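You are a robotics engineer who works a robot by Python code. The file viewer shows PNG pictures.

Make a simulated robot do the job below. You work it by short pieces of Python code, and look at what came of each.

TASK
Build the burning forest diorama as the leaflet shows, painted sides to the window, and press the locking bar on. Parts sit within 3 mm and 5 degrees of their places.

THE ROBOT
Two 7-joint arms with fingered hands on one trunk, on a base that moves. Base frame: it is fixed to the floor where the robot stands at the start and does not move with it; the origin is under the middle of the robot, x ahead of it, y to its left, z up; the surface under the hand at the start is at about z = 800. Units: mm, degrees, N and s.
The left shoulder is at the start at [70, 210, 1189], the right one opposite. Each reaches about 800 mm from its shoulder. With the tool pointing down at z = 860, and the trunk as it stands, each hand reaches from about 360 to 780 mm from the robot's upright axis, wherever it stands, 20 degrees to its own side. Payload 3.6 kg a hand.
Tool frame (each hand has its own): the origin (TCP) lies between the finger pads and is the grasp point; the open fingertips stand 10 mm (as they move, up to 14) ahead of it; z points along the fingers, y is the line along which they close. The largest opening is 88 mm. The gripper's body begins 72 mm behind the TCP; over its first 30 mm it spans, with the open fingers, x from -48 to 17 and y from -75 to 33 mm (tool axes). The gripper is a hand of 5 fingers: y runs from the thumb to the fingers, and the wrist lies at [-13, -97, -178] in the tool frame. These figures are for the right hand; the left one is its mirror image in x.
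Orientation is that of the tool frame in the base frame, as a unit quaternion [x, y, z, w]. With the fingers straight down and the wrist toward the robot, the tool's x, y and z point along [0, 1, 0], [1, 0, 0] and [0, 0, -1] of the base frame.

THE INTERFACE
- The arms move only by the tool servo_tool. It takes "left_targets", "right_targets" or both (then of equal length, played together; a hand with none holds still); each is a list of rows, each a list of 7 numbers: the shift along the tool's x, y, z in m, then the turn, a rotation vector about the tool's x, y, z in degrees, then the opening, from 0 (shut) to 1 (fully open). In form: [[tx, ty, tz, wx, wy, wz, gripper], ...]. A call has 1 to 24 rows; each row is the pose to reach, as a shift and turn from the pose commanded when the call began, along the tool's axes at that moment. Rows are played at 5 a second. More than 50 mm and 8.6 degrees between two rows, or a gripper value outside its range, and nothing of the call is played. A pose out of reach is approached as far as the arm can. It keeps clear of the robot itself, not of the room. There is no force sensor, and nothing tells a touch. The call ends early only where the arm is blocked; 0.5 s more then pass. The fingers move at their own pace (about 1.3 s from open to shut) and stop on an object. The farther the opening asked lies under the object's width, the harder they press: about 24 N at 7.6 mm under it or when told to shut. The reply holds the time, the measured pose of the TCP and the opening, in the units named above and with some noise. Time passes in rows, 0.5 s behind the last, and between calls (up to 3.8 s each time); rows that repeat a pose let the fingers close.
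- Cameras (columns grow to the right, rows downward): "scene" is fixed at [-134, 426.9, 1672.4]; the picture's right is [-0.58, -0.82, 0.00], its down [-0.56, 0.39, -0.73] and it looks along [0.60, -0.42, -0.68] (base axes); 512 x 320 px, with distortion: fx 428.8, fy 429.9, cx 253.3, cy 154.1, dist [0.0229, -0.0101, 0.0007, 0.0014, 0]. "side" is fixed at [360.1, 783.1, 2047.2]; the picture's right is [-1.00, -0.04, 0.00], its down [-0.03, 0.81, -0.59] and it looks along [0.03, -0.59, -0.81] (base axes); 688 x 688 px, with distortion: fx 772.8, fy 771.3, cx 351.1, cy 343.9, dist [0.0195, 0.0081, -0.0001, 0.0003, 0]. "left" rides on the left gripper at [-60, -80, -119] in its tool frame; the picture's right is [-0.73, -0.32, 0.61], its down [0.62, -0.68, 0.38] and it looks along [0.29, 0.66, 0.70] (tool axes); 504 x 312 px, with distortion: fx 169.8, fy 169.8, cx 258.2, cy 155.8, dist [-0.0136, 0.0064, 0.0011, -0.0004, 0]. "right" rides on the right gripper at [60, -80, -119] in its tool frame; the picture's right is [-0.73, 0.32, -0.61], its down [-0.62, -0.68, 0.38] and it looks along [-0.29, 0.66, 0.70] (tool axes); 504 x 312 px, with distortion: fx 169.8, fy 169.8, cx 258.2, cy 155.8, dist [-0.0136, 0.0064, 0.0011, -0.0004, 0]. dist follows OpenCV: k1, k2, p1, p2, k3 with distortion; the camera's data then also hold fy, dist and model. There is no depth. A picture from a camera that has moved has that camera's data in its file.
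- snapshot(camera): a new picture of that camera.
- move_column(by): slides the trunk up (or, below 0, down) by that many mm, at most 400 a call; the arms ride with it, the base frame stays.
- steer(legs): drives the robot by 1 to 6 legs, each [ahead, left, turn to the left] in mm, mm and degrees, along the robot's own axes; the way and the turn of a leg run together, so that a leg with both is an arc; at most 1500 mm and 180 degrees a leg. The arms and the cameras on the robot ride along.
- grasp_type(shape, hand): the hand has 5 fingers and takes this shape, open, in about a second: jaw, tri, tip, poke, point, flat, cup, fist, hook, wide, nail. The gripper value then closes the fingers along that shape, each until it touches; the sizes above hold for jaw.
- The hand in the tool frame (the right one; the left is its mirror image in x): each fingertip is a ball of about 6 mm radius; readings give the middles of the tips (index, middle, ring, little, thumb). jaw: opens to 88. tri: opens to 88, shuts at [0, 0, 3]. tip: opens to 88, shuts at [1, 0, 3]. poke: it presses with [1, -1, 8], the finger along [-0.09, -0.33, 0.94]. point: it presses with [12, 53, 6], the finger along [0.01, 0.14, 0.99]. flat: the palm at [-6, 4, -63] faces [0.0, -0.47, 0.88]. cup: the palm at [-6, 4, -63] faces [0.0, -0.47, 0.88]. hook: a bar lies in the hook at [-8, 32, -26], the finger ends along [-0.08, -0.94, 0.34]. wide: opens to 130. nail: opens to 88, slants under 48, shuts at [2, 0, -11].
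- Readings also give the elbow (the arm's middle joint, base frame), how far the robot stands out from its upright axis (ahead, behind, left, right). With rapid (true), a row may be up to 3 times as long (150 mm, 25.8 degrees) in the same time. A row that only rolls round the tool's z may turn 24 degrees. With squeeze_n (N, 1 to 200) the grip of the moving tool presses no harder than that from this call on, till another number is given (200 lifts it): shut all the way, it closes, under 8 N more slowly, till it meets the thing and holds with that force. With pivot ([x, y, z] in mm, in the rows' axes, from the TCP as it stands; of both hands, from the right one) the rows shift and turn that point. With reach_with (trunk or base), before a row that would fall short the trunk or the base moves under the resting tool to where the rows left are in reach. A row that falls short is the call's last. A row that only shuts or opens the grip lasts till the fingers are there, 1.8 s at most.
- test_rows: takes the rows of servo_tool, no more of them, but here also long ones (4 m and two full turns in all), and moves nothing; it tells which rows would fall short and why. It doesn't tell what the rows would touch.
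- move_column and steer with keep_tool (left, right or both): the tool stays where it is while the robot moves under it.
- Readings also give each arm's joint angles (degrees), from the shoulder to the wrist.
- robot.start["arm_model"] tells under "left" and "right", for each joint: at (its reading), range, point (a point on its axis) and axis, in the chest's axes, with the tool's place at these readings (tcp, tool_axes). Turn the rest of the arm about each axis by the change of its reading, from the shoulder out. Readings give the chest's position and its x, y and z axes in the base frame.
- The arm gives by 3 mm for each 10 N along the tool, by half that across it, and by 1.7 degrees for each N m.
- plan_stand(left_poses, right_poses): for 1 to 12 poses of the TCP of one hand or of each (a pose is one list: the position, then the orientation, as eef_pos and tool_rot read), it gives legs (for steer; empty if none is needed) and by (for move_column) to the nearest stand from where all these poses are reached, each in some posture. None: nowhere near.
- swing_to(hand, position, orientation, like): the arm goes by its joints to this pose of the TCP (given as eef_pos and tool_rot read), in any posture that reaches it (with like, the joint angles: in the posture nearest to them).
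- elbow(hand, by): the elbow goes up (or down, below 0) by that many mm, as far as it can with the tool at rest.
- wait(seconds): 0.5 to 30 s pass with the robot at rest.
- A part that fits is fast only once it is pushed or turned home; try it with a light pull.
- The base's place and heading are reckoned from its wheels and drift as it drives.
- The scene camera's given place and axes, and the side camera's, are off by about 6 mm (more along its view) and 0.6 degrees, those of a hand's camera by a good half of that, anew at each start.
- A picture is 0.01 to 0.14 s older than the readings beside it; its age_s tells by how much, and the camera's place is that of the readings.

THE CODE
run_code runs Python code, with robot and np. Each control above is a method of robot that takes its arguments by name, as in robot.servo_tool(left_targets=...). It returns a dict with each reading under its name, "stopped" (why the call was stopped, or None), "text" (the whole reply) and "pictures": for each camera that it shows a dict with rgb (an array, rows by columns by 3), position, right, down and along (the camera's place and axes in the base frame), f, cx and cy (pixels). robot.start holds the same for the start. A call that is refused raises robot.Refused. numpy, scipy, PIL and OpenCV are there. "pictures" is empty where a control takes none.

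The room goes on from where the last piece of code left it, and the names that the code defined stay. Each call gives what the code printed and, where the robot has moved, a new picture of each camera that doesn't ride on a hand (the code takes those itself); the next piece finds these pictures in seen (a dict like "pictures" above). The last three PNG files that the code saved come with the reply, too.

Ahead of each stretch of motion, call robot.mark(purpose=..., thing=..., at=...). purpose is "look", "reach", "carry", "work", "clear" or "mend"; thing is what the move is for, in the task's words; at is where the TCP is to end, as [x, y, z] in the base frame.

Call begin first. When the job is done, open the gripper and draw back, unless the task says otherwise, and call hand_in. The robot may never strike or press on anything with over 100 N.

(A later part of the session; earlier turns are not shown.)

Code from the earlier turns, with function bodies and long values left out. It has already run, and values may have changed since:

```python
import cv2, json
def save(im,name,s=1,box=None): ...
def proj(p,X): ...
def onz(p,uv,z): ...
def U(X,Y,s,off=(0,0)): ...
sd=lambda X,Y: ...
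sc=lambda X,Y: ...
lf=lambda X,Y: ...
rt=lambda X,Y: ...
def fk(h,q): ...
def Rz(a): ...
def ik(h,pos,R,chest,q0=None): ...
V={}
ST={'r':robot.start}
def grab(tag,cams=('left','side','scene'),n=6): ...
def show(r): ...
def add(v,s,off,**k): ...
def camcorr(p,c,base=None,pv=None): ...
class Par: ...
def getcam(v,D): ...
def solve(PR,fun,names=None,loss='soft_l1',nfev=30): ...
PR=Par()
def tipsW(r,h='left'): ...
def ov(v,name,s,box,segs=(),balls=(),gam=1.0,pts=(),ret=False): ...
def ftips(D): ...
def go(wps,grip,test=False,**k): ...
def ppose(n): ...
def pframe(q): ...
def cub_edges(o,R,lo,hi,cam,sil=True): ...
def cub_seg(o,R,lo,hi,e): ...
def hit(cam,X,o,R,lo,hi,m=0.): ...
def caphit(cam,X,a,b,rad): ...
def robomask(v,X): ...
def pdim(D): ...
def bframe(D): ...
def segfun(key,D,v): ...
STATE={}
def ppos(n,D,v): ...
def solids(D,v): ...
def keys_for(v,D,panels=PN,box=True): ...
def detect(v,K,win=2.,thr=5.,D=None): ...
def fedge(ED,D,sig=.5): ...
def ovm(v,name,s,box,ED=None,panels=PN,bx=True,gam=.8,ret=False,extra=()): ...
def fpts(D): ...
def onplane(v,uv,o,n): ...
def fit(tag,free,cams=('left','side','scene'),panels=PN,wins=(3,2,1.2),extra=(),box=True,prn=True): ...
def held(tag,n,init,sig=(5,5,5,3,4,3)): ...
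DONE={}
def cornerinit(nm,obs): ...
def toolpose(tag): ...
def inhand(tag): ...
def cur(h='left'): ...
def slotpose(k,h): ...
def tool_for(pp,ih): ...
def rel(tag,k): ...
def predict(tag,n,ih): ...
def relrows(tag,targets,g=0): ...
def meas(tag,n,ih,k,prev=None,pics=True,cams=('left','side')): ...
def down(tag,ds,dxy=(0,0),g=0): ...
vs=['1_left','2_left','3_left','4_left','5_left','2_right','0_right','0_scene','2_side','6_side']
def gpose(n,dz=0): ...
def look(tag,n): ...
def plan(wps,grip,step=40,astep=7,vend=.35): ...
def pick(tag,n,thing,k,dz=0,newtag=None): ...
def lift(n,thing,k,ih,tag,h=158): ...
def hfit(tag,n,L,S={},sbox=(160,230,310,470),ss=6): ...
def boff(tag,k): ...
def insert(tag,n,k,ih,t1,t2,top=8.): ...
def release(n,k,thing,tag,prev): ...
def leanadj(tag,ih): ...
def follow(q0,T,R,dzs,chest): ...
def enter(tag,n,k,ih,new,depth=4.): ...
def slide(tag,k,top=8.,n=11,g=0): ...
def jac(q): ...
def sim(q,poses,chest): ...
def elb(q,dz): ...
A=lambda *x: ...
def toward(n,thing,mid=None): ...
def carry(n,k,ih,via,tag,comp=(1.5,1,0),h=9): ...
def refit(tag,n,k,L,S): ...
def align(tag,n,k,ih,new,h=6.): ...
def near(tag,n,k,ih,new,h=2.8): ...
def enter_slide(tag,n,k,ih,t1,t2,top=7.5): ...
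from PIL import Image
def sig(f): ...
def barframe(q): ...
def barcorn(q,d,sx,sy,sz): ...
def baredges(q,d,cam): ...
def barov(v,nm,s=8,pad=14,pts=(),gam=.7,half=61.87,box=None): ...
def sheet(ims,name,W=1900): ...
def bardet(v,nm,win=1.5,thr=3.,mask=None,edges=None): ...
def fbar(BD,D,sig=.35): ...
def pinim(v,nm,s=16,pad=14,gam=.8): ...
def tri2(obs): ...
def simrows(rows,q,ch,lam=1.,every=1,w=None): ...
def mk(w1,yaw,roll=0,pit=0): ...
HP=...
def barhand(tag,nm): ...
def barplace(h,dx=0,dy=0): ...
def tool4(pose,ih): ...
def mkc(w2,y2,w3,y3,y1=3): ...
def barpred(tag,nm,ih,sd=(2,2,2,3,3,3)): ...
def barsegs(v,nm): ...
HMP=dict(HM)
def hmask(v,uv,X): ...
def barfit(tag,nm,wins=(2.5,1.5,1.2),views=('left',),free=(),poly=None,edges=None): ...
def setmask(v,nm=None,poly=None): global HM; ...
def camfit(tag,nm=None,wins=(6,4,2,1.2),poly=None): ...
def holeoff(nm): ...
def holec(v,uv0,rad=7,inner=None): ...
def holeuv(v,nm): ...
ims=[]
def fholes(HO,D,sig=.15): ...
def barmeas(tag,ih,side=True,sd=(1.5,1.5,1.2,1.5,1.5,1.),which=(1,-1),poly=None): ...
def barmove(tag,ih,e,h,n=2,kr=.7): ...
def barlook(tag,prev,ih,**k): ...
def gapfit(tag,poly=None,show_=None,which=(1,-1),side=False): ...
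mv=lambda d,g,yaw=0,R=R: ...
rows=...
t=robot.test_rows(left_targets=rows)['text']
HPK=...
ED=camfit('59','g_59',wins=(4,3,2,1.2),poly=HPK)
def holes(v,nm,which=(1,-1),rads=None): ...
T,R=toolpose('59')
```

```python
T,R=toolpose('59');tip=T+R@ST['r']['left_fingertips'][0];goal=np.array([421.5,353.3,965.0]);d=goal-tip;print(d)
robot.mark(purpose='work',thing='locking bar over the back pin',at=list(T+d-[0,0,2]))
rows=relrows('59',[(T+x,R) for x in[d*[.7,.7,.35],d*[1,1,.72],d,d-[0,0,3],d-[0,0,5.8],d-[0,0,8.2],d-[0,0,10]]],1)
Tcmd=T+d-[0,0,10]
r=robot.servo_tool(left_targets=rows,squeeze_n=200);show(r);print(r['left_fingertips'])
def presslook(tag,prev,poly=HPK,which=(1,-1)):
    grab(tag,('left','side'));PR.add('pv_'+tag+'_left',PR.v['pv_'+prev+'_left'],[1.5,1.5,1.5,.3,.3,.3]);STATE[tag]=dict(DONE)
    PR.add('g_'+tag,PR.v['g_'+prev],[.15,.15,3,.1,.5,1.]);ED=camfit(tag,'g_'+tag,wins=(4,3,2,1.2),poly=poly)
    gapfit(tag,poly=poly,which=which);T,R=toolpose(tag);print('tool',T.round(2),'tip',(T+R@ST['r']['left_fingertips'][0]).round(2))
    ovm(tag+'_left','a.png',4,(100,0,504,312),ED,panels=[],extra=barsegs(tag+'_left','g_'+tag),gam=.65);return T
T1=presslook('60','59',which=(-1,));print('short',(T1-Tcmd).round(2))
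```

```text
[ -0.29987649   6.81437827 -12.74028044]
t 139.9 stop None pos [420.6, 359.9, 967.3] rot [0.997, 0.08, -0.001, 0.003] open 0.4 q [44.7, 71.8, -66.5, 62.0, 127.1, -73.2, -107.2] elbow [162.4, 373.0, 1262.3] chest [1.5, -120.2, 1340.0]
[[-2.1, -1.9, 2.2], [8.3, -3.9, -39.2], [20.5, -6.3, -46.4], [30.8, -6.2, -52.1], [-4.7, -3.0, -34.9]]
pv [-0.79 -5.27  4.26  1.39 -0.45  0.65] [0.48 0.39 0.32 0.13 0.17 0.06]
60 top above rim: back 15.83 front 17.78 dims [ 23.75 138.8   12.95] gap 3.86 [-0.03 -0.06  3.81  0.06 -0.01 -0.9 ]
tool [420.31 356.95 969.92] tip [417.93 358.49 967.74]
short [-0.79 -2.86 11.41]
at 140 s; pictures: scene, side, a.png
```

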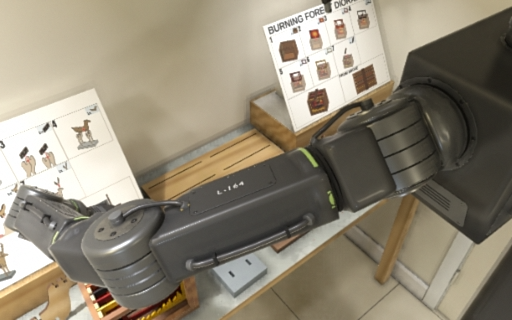

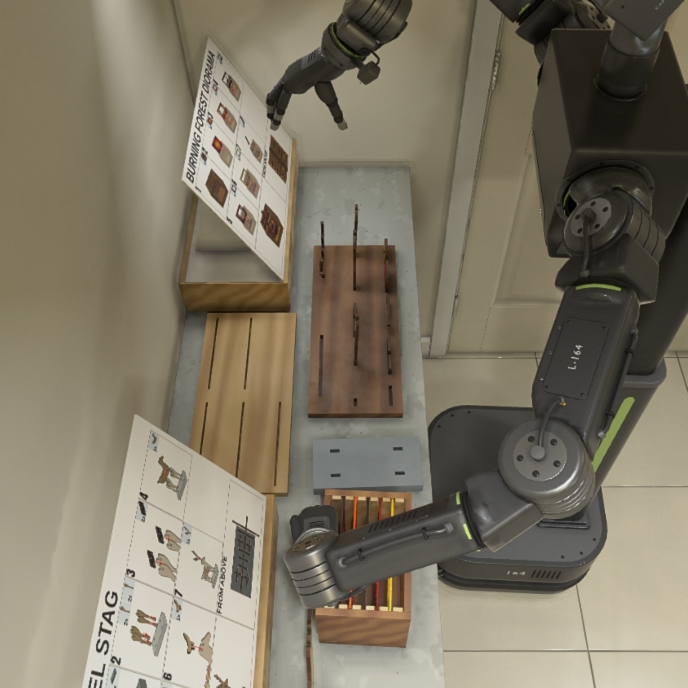

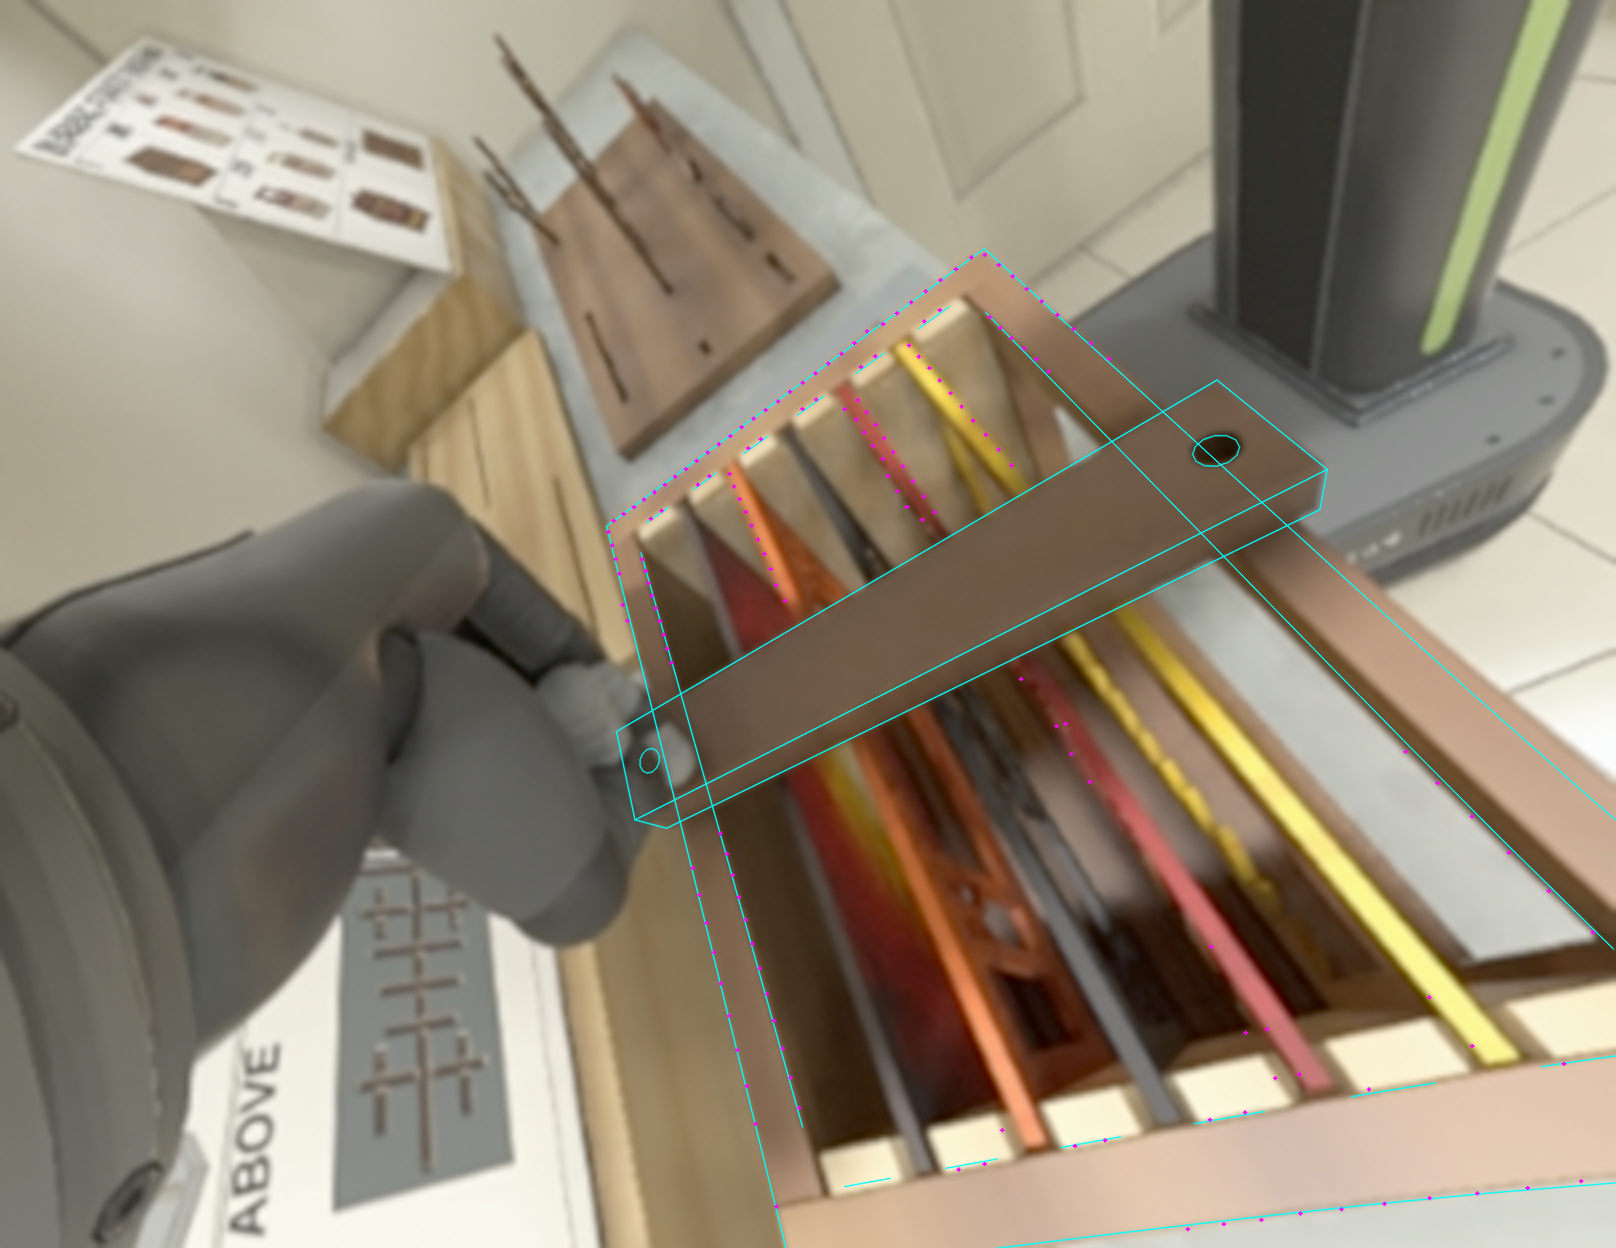

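```python
def cornercam(tag,obs,sd=(3,3,3,.5,.5,.5)):
    b,Rb=bframe(PR.v);v=tag+'_left';PR.add('pv_'+v,np.zeros(6),list(sd))
    solve(PR,lambda D:np.concatenate([(proj(getcam(v,D),b+Rb@np.array(x,float))[0]-uv)/.7 for x,uv in obs]),names=['pv_'+v],loss='linear');print(PR.v['pv_'+v].round(2))
save(V['60_left'],'b.png',4,(100,0,504,312))
PR.add('pv_60_left',PR.v['pv_59_left'],[2,2,2,.3,.3,.3])
ovm('60_left','a.png',4,(100,0,504,312),None,panels=[],extra=barsegs('60_left','g_59'),gam=.65)
a_=V['58_side']['rgb'].astype(float);b_=V['60_side']['rgb'].astype(float)
sheet([ov(v,None,7,(300,480,430,655),[],ret=True) for v in('53_side','60_side')],'c.png',1830)
```

```text
at 140 s; pictures: b.png, a.png, c.png
```

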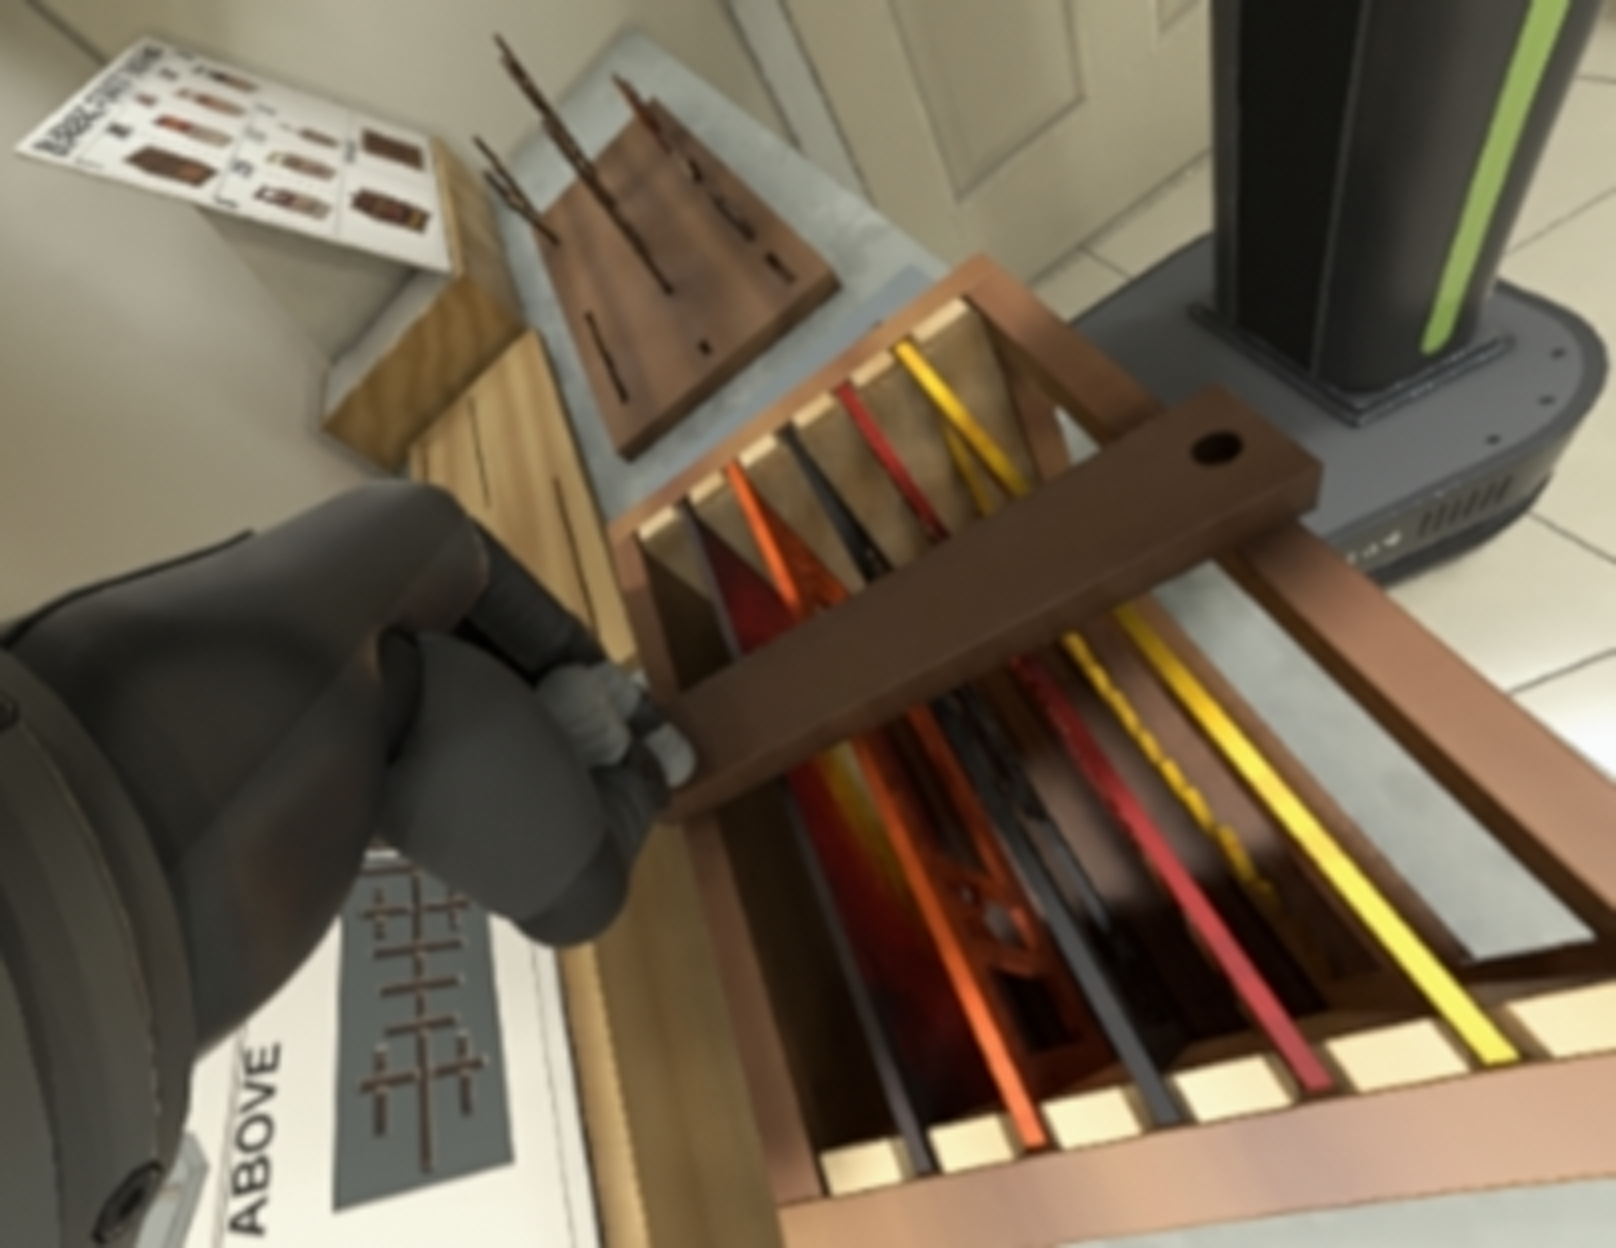

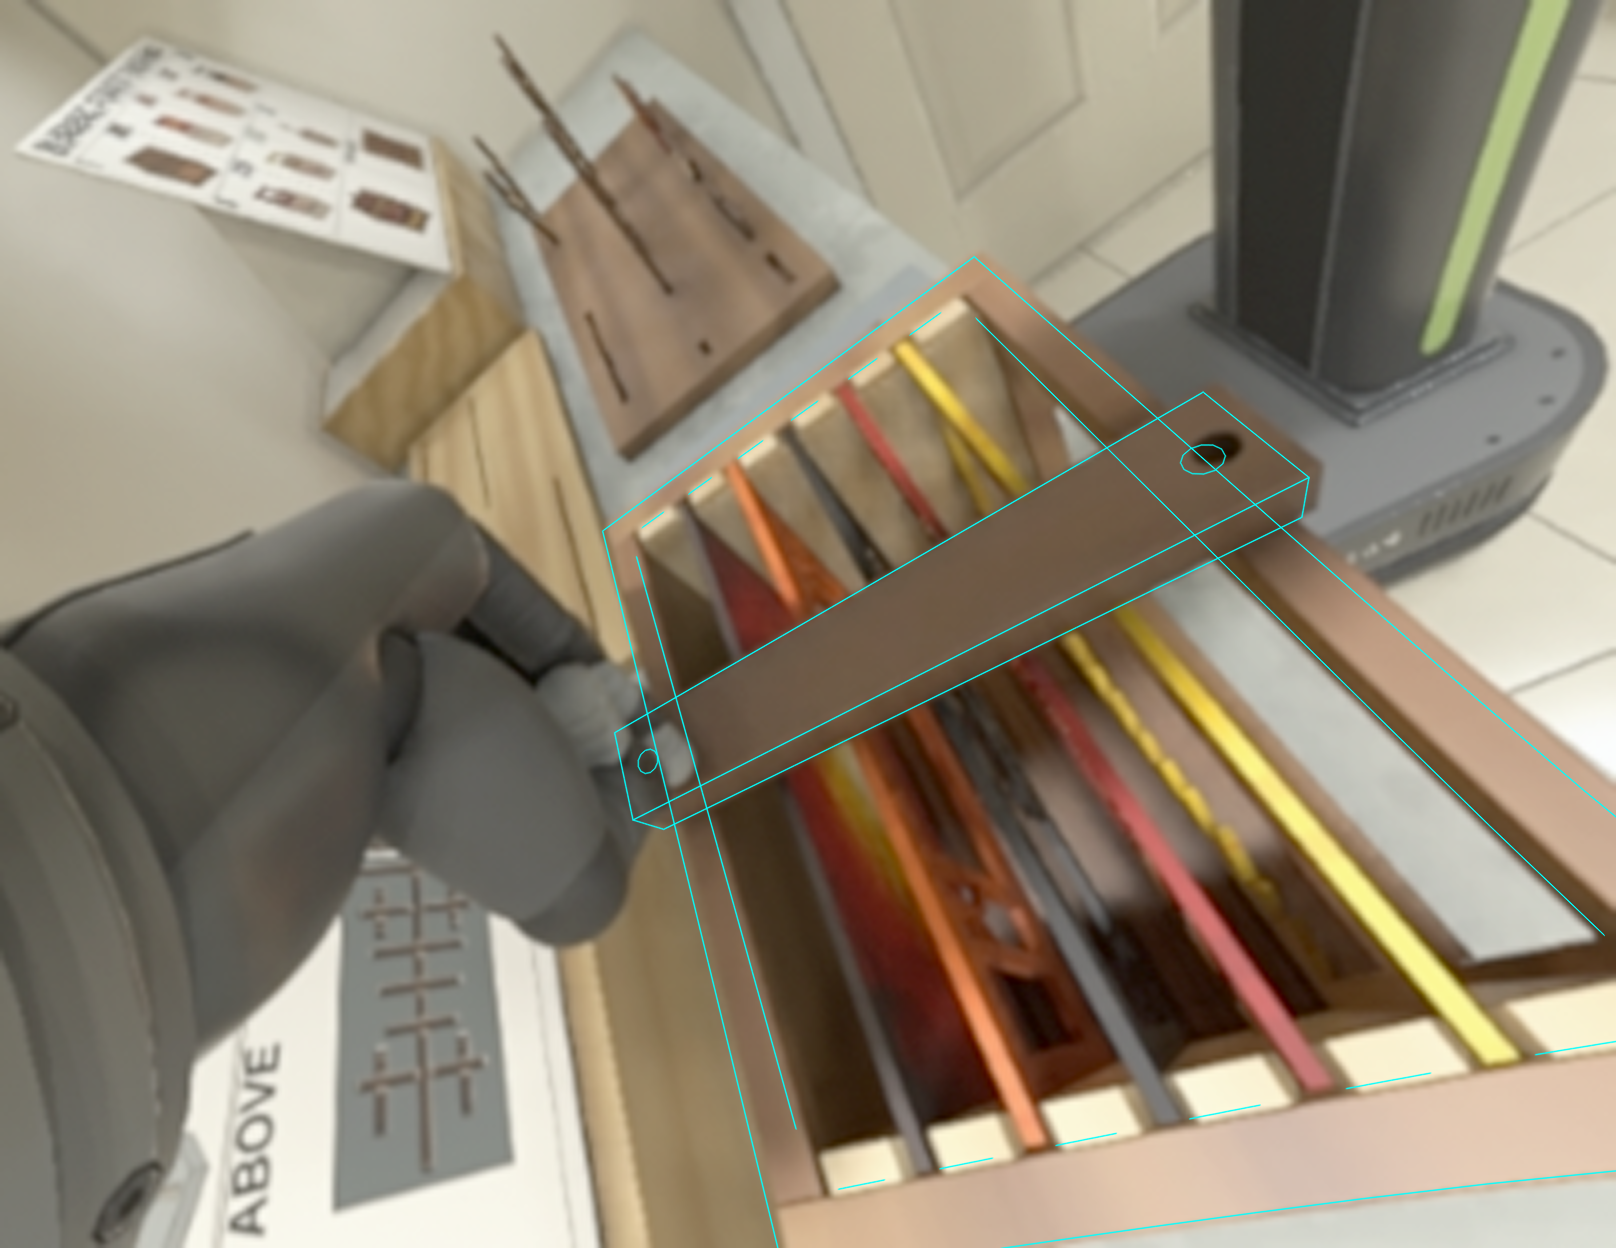

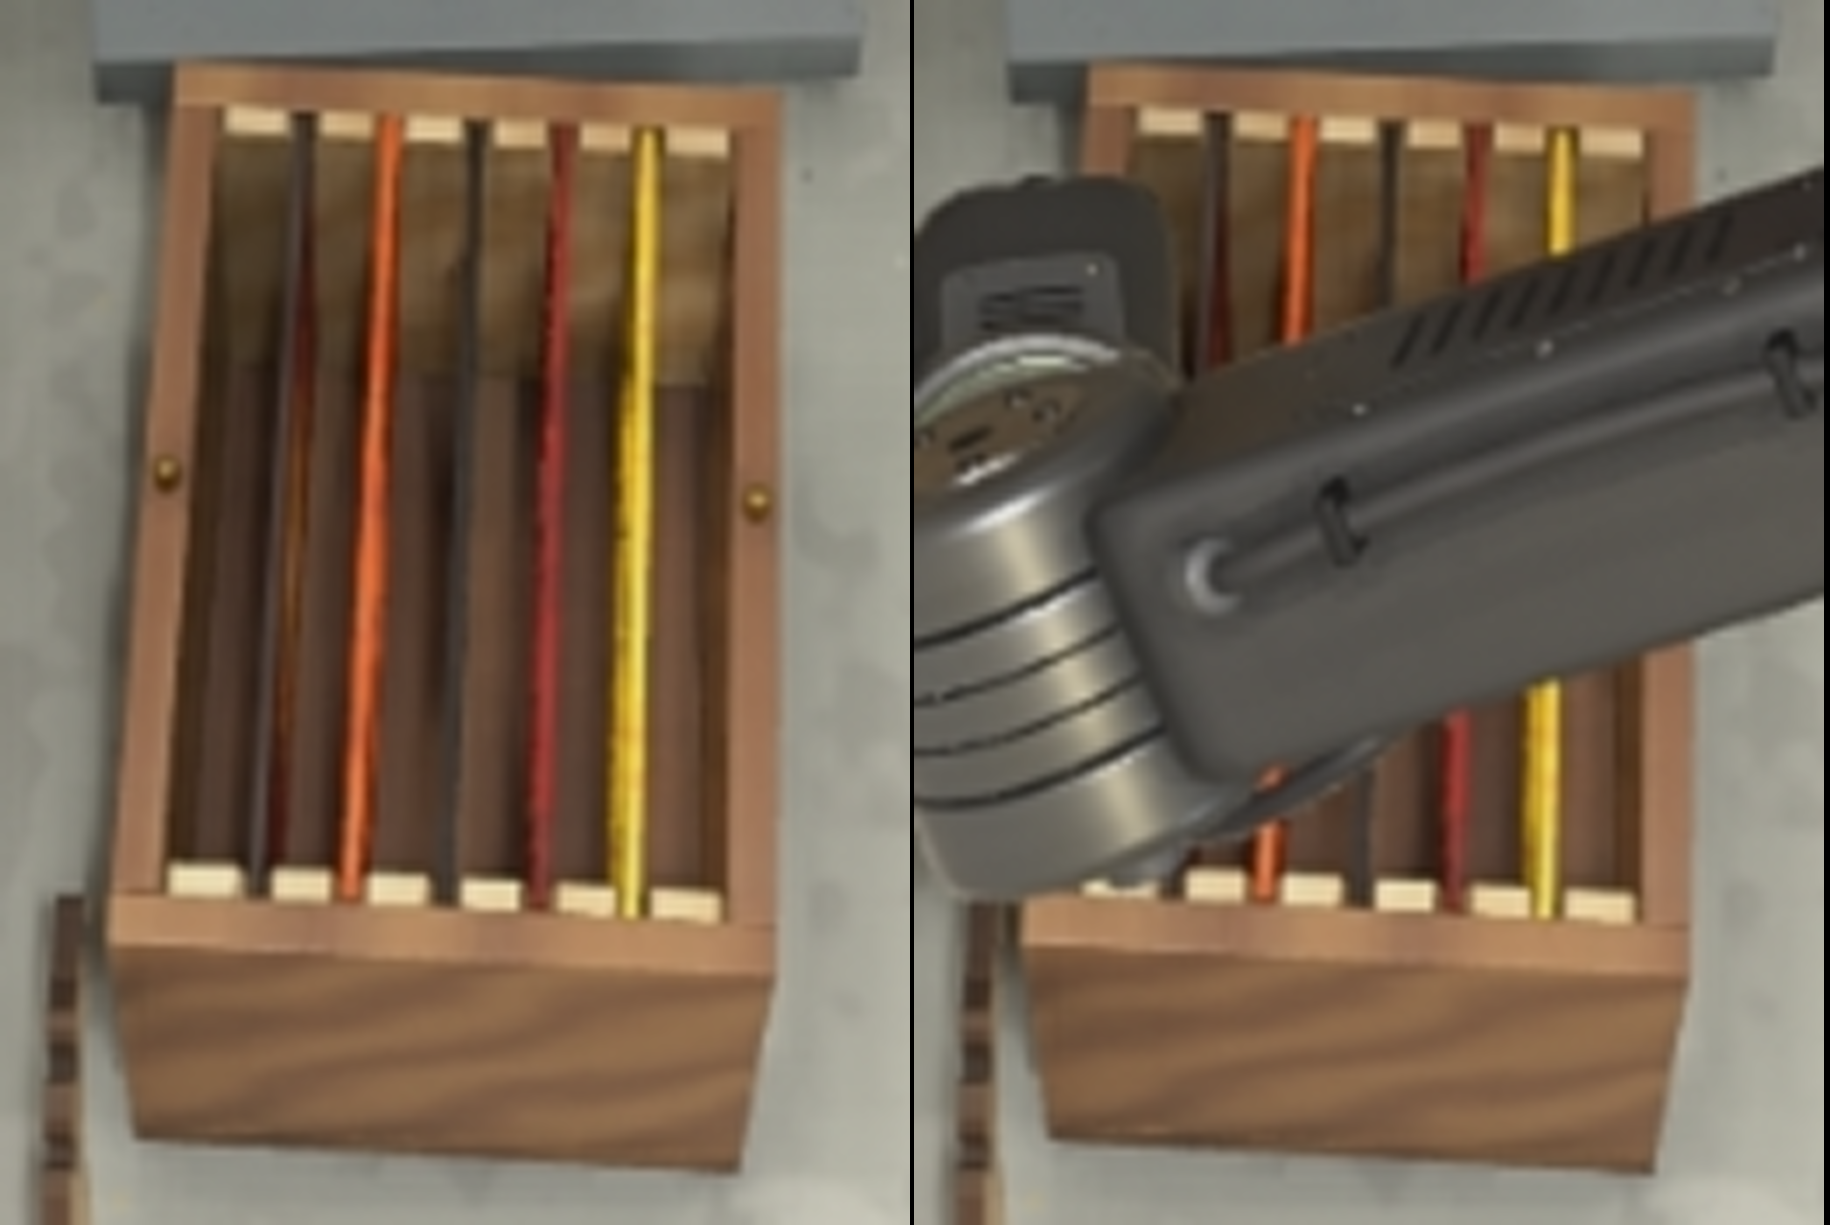

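```python
u=lambda x,y:np.array(U(x,y,4,(100,0)))
cornercam('60',[((-66.9,-95.8,0),u(984,252)),((66.9,-95.8,0),u(608,528)),((56.9,85.8,0),u(820,1193)),((66.9,85.8,0),u(780,1205)),((-56.9,-85.8,0),u(967,293)),((-38,84.5,-.5),u(1500,1062)),((19,84.5,-.5),u(1040,1147))])
HPK2=[U(x,y,4,(100,0)) for x,y in[(0,630),(250,530),(400,475),(460,500),(600,640),(650,690),(698,750),(690,785),(660,815),(620,915),(560,948),(490,910),(370,850),(300,980),(190,1060),(170,1240)]]
ED=camfit('60','g_59',wins=(2.5,1.5,1.2),poly=HPK2);gapfit('60',poly=HPK2,which=(-1,),show_='b.png')
T,R=toolpose('60');print('tool',T.round(2),'tip',(T+R@ST['r']['left_fingertips'][0]).round(2),'short',(T-Tcmd).round(2))
ovm('60_left','a.png',4,(100,0,504,312),ED,panels=[],extra=barsegs('60_left','g_60'),gam=.65)
```

```text
[ 1.57 -1.89  2.25  0.18 -0.25  0.15]
pv [ 2.13 -1.94  1.27  0.29 -0.16 -0.23] [0.44 0.27 0.2  0.1  0.16 0.04]
60 top above rim: back 14.22 front 13.91 dims [ 23.97 139.11  12.65] gap 1.41 [ 0.   -0.02  1.07  0.03 -0.36  0.15]
tool [421.57 356.87 967.88] tip [419.2  358.41 965.67] short [ 0.47 -2.93  9.36]
at 140 s; pictures: b.png, a.png
```

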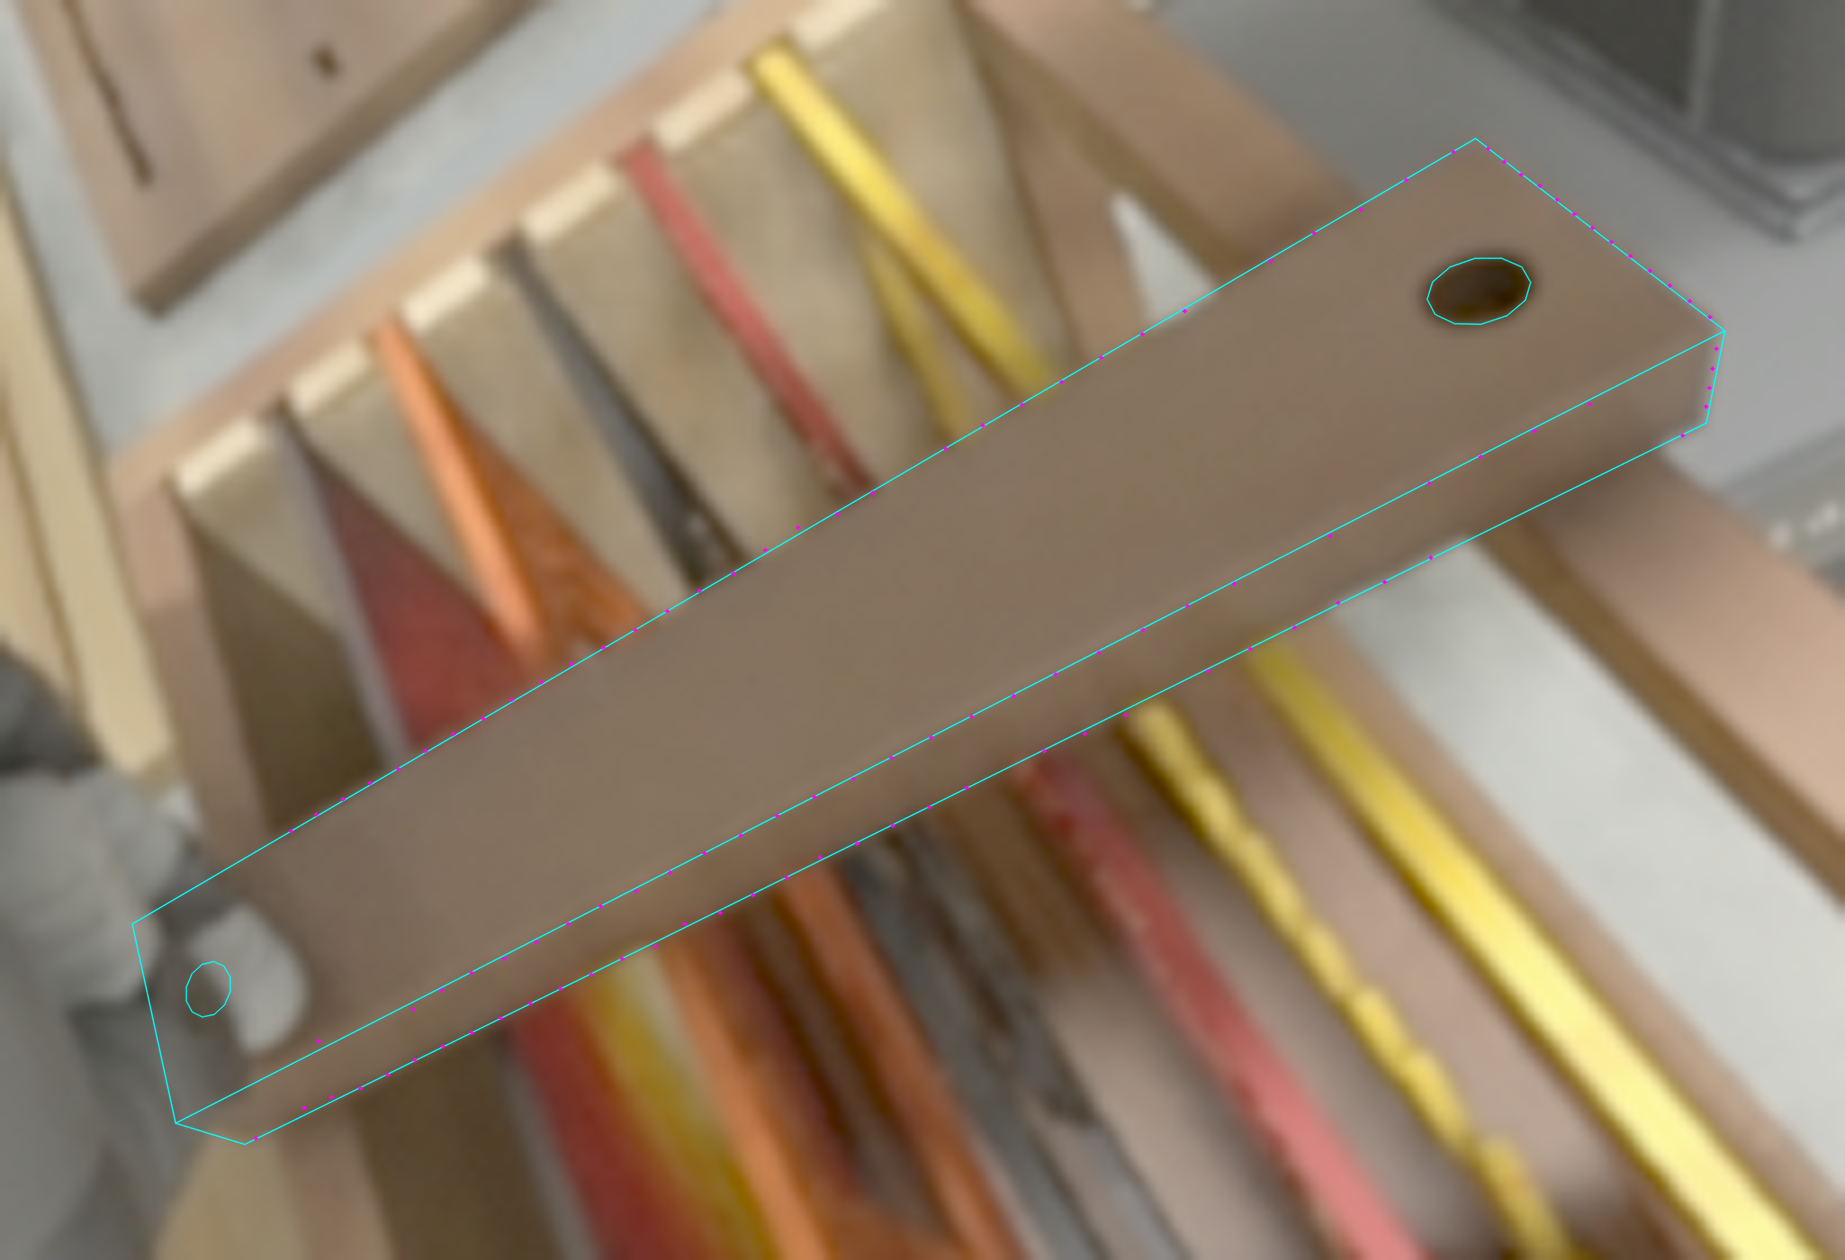

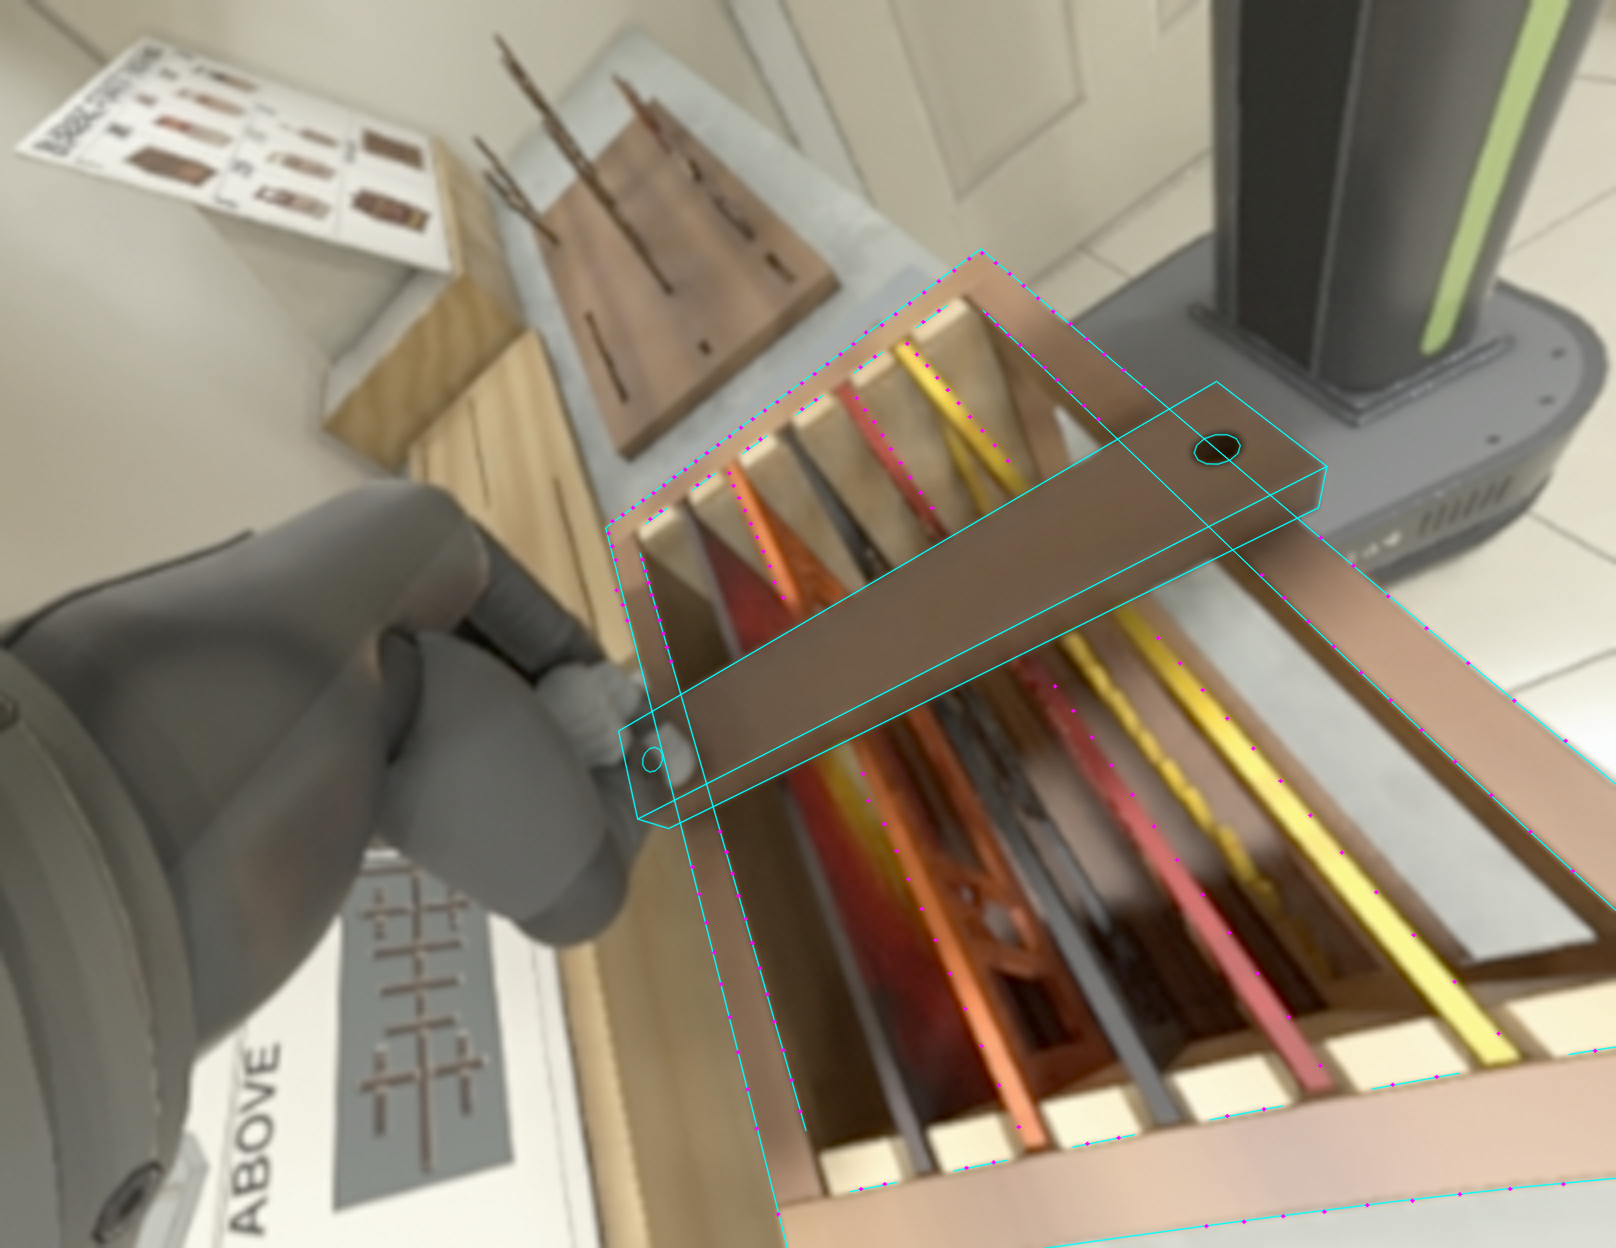

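```python
pts={'slotA':np.array([610,-170,817.]),'corner':np.array([527,-178,817.])}
pts['slotA']=onz('53_left',U(682,326,4,(150,30)),817) if True else None
pts['corner']=onz('53_left',U(991,522,4,(150,30)),817)
pts['slotY']=onz('53_left',U(262,895,4,(150,30)),817)
print(pts)
ims=[];BX={}
vs=['53_left','54_left','20_left','19_left','39_left','40_left','38_left','55_side']
for n,X in pts.items():
    row=[]
    for v in vs:
        uv=proj(getcam(v,PR.v),np.ravel(X))[0];H_,W_=V[v]['rgb'].shape[:2]
        if 11<uv[0]<W_-11 and 11<uv[1]<H_-11:
            box=(int(uv[0])-10,int(uv[1])-10,int(uv[0])+10,int(uv[1])+10);BX[n,v]=box
            im=ov(v,None,11,box,[],pts=[uv],ret=True);cv2.putText(im,v,(2,14),0,.5,(255,255,0),1);row.append(im)
        else: row.append(np.zeros((220,220,3),np.uint8))
    ims+=row
sheet(ims,'a.png',1800)
```

```text
Traceback (most recent call last):
  File "code105", line 2, in <module>
    pts['slotA']=onz('53_left',U(682,326,4,(150,30)),817) if True else None
                 ~~~^^^^^^^^^^^^^^^^^^^^^^^^^^^^^^^^^^^^^
  File "code3", line 21, in onz
    o,d=ray(p,uv);return o+d*(z-o[2])/d[2]
        ~~~^^^^^^
  File "code3", line 3, in ray
    K=np.array([[p['f'],0,p['cx']],[0,p['fy'],p['cy']],[0,0,1]])
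                 ~^^^^^
TypeError: string indices must be integers, not 'str'
at 140 s; pictures: none, as the robot has not moved
```

```python
c53=getcam('53_left',PR.v)
pts={n:np.ravel(onz(c53,U(x,y,4,(150,30)),817)) for n,(x,y) in dict(slotA=(682,326),corner=(991,522),slotY=(262,895)).items()}
print(pts)
ims=[];BX={}
vs=['53_left','54_left','20_left','19_left','39_left','40_left','38_left','55_side']
for n,X in pts.items():
    row=[]
    for v in vs:
        uv=proj(getcam(v,PR.v),np.ravel(X))[0];H_,W_=V[v]['rgb'].shape[:2]
        if 11<uv[0]<W_-11 and 11<uv[1]<H_-11:
            box=(int(uv[0])-10,int(uv[1])-10,int(uv[0])+10,int(uv[1])+10);BX[n,v]=box
            im=ov(v,None,11,box,[(X,X+[0,0,3])],pts=[uv],ret=True);cv2.putText(im,v,(2,14),0,.5,(255,255,0),1);row.append(im)
        else: row.append(np.zeros((220,220,3),np.uint8))
    ims+=row
sheet(ims,'a.png',1800)
for k in PR.v:
    if k.startswith(('p_','d_','rack')): print(k,PR.v[k].round(2))
```

```text
{'slotA': array([ 612.83106446, -170.00716022,  817.        ]), 'corner': array([ 523.7733029 , -186.62221832,  817.        ]), 'slotY': array([534.7552915 ,  26.98256504, 817.        ])}
rackFL [504.58 205.9  816.4 ]
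rackFR [ 525.13 -185.54  816.42]
p_fire [598.35 114.98 933.7    3.04  -0.06  -0.05]
p_or [676.36 -81.03 933.04   2.97  -0.14   0.01]
p_bl [608.52 -84.34 933.3    3.15  -0.22   0.03]
p_red [666.01 118.43 933.35   3.02  -0.16   0.04]
p_yel [530.55 111.9  933.8    2.87   0.19  -0.08]
d_fire [402.32 353.83 944.43  -0.32  -0.02   0.01]
d_or [383.19 353.91 945.49  -0.23  -0.05   0.33]
d_bl [364.54 353.98 944.01  -0.46   0.33  -0.24]
d_red [344.92 354.06 944.66  -0.26   0.16  -0.11]
d_yel [326.37 354.13 944.94  -0.21   0.04  -0.07]
at 140 s; pictures: a.png
```

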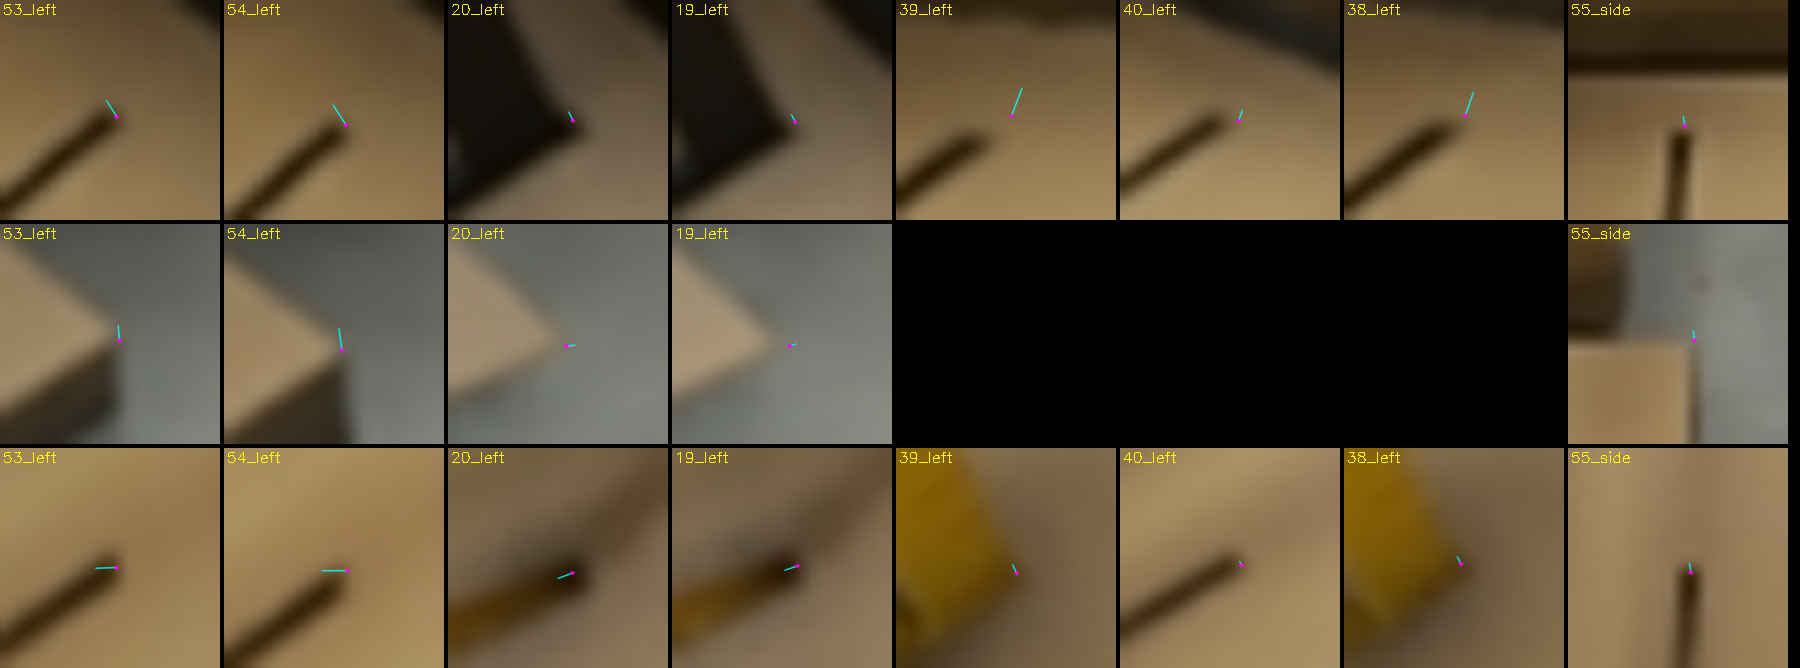

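```python
T,R=toolpose('60')
rows=[list(R.T@np.array(d)/1000)+[0,0,0,1] for d in([0,-1,-2],[0,-2,-4],[0,-2.5,-5])]
Tcmd=Tcmd+[0,-2.5,-5]
r=robot.servo_tool(left_targets=rows);show(r);print(r['left_fingertips'])
def autocam(tag,prev,poly):
    """start from the previous true camera pose shifted by the change in the joints' reading; try several starts"""
    v=tag+'_left';best=None;setmask(v,None,poly);import io,contextlib
    for dx in([0,0,0],[2,0,0],[-2,0,0],[0,2,0],[0,-2,0],[0,0,2],[0,0,-2]):
        PR.add('pv_'+v,PR.v['pv_'+prev+'_left'],[2,2,2,.25,.25,.25]);PR.v['pv_'+v]=PR.v['pv_'+v]+np.r_[dx,0,0,0]
        with contextlib.redirect_stdout(io.StringIO()): ED=camfit(tag,'g_'+prev,wins=(3.5,2,1.2),poly=poly)
        res=fedge(ED,PR.v,.3);sc=np.sum(np.exp(-res**2/2))
        if best is None or sc>best[0]: best=(sc,PR.v['pv_'+v].copy(),ED)
    PR.v['pv_'+v]=best[1];print('pv',best[1].round(2),round(best[0]));return best[2]
def presslook(tag,prev,poly=HPK2,which=(1,-1),cams=('left','side')):
    grab(tag,cams);STATE[tag]=dict(DONE);ED=autocam(tag,prev,poly)
    gapfit(tag,poly=poly,which=which);T,R=toolpose(tag);print('tool',T.round(2),'tip',(T+R@ST['r']['left_fingertips'][0]).round(2))
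    ovm(tag+'_left','a.png',4,(100,0,504,312),ED,panels=[],extra=barsegs(tag+'_left','g_'+tag),gam=.65);return T
T1=presslook('61','60',which=(-1,));print('short',(T1-Tcmd).round(2))
```

```text
t 141.2 stop None pos [423.0, 355.6, 965.7] rot [0.997, 0.079, -0.001, 0.002] open 0.4 q [44.7, 71.5, -66.5, 62.2, 126.8, -72.8, -106.8] elbow [164.8, 372.8, 1261.8] chest [0.7, -121.5, 1339.3]
[[-3.0, -4.1, 0.0], [8.3, -3.9, -39.2], [20.5, -6.3, -46.4], [30.8, -6.2, -52.1], [-4.7, -3.0, -34.9]]
pv [ 0.94 -1.5   0.57  0.23 -0.02 -0.16] 177
61 top above rim: back 14.20 front 14.03 dims [ 23.93 139.15  12.66] gap 1.45 [-0.02 -0.05  1.12  0.01 -0.44  0.08]
tool [422.96 352.93 966.07] tip [419.36 356.51 966.07]
short [ 1.86 -4.38 12.55]
at 141 s; pictures: scene, side, a.png
```

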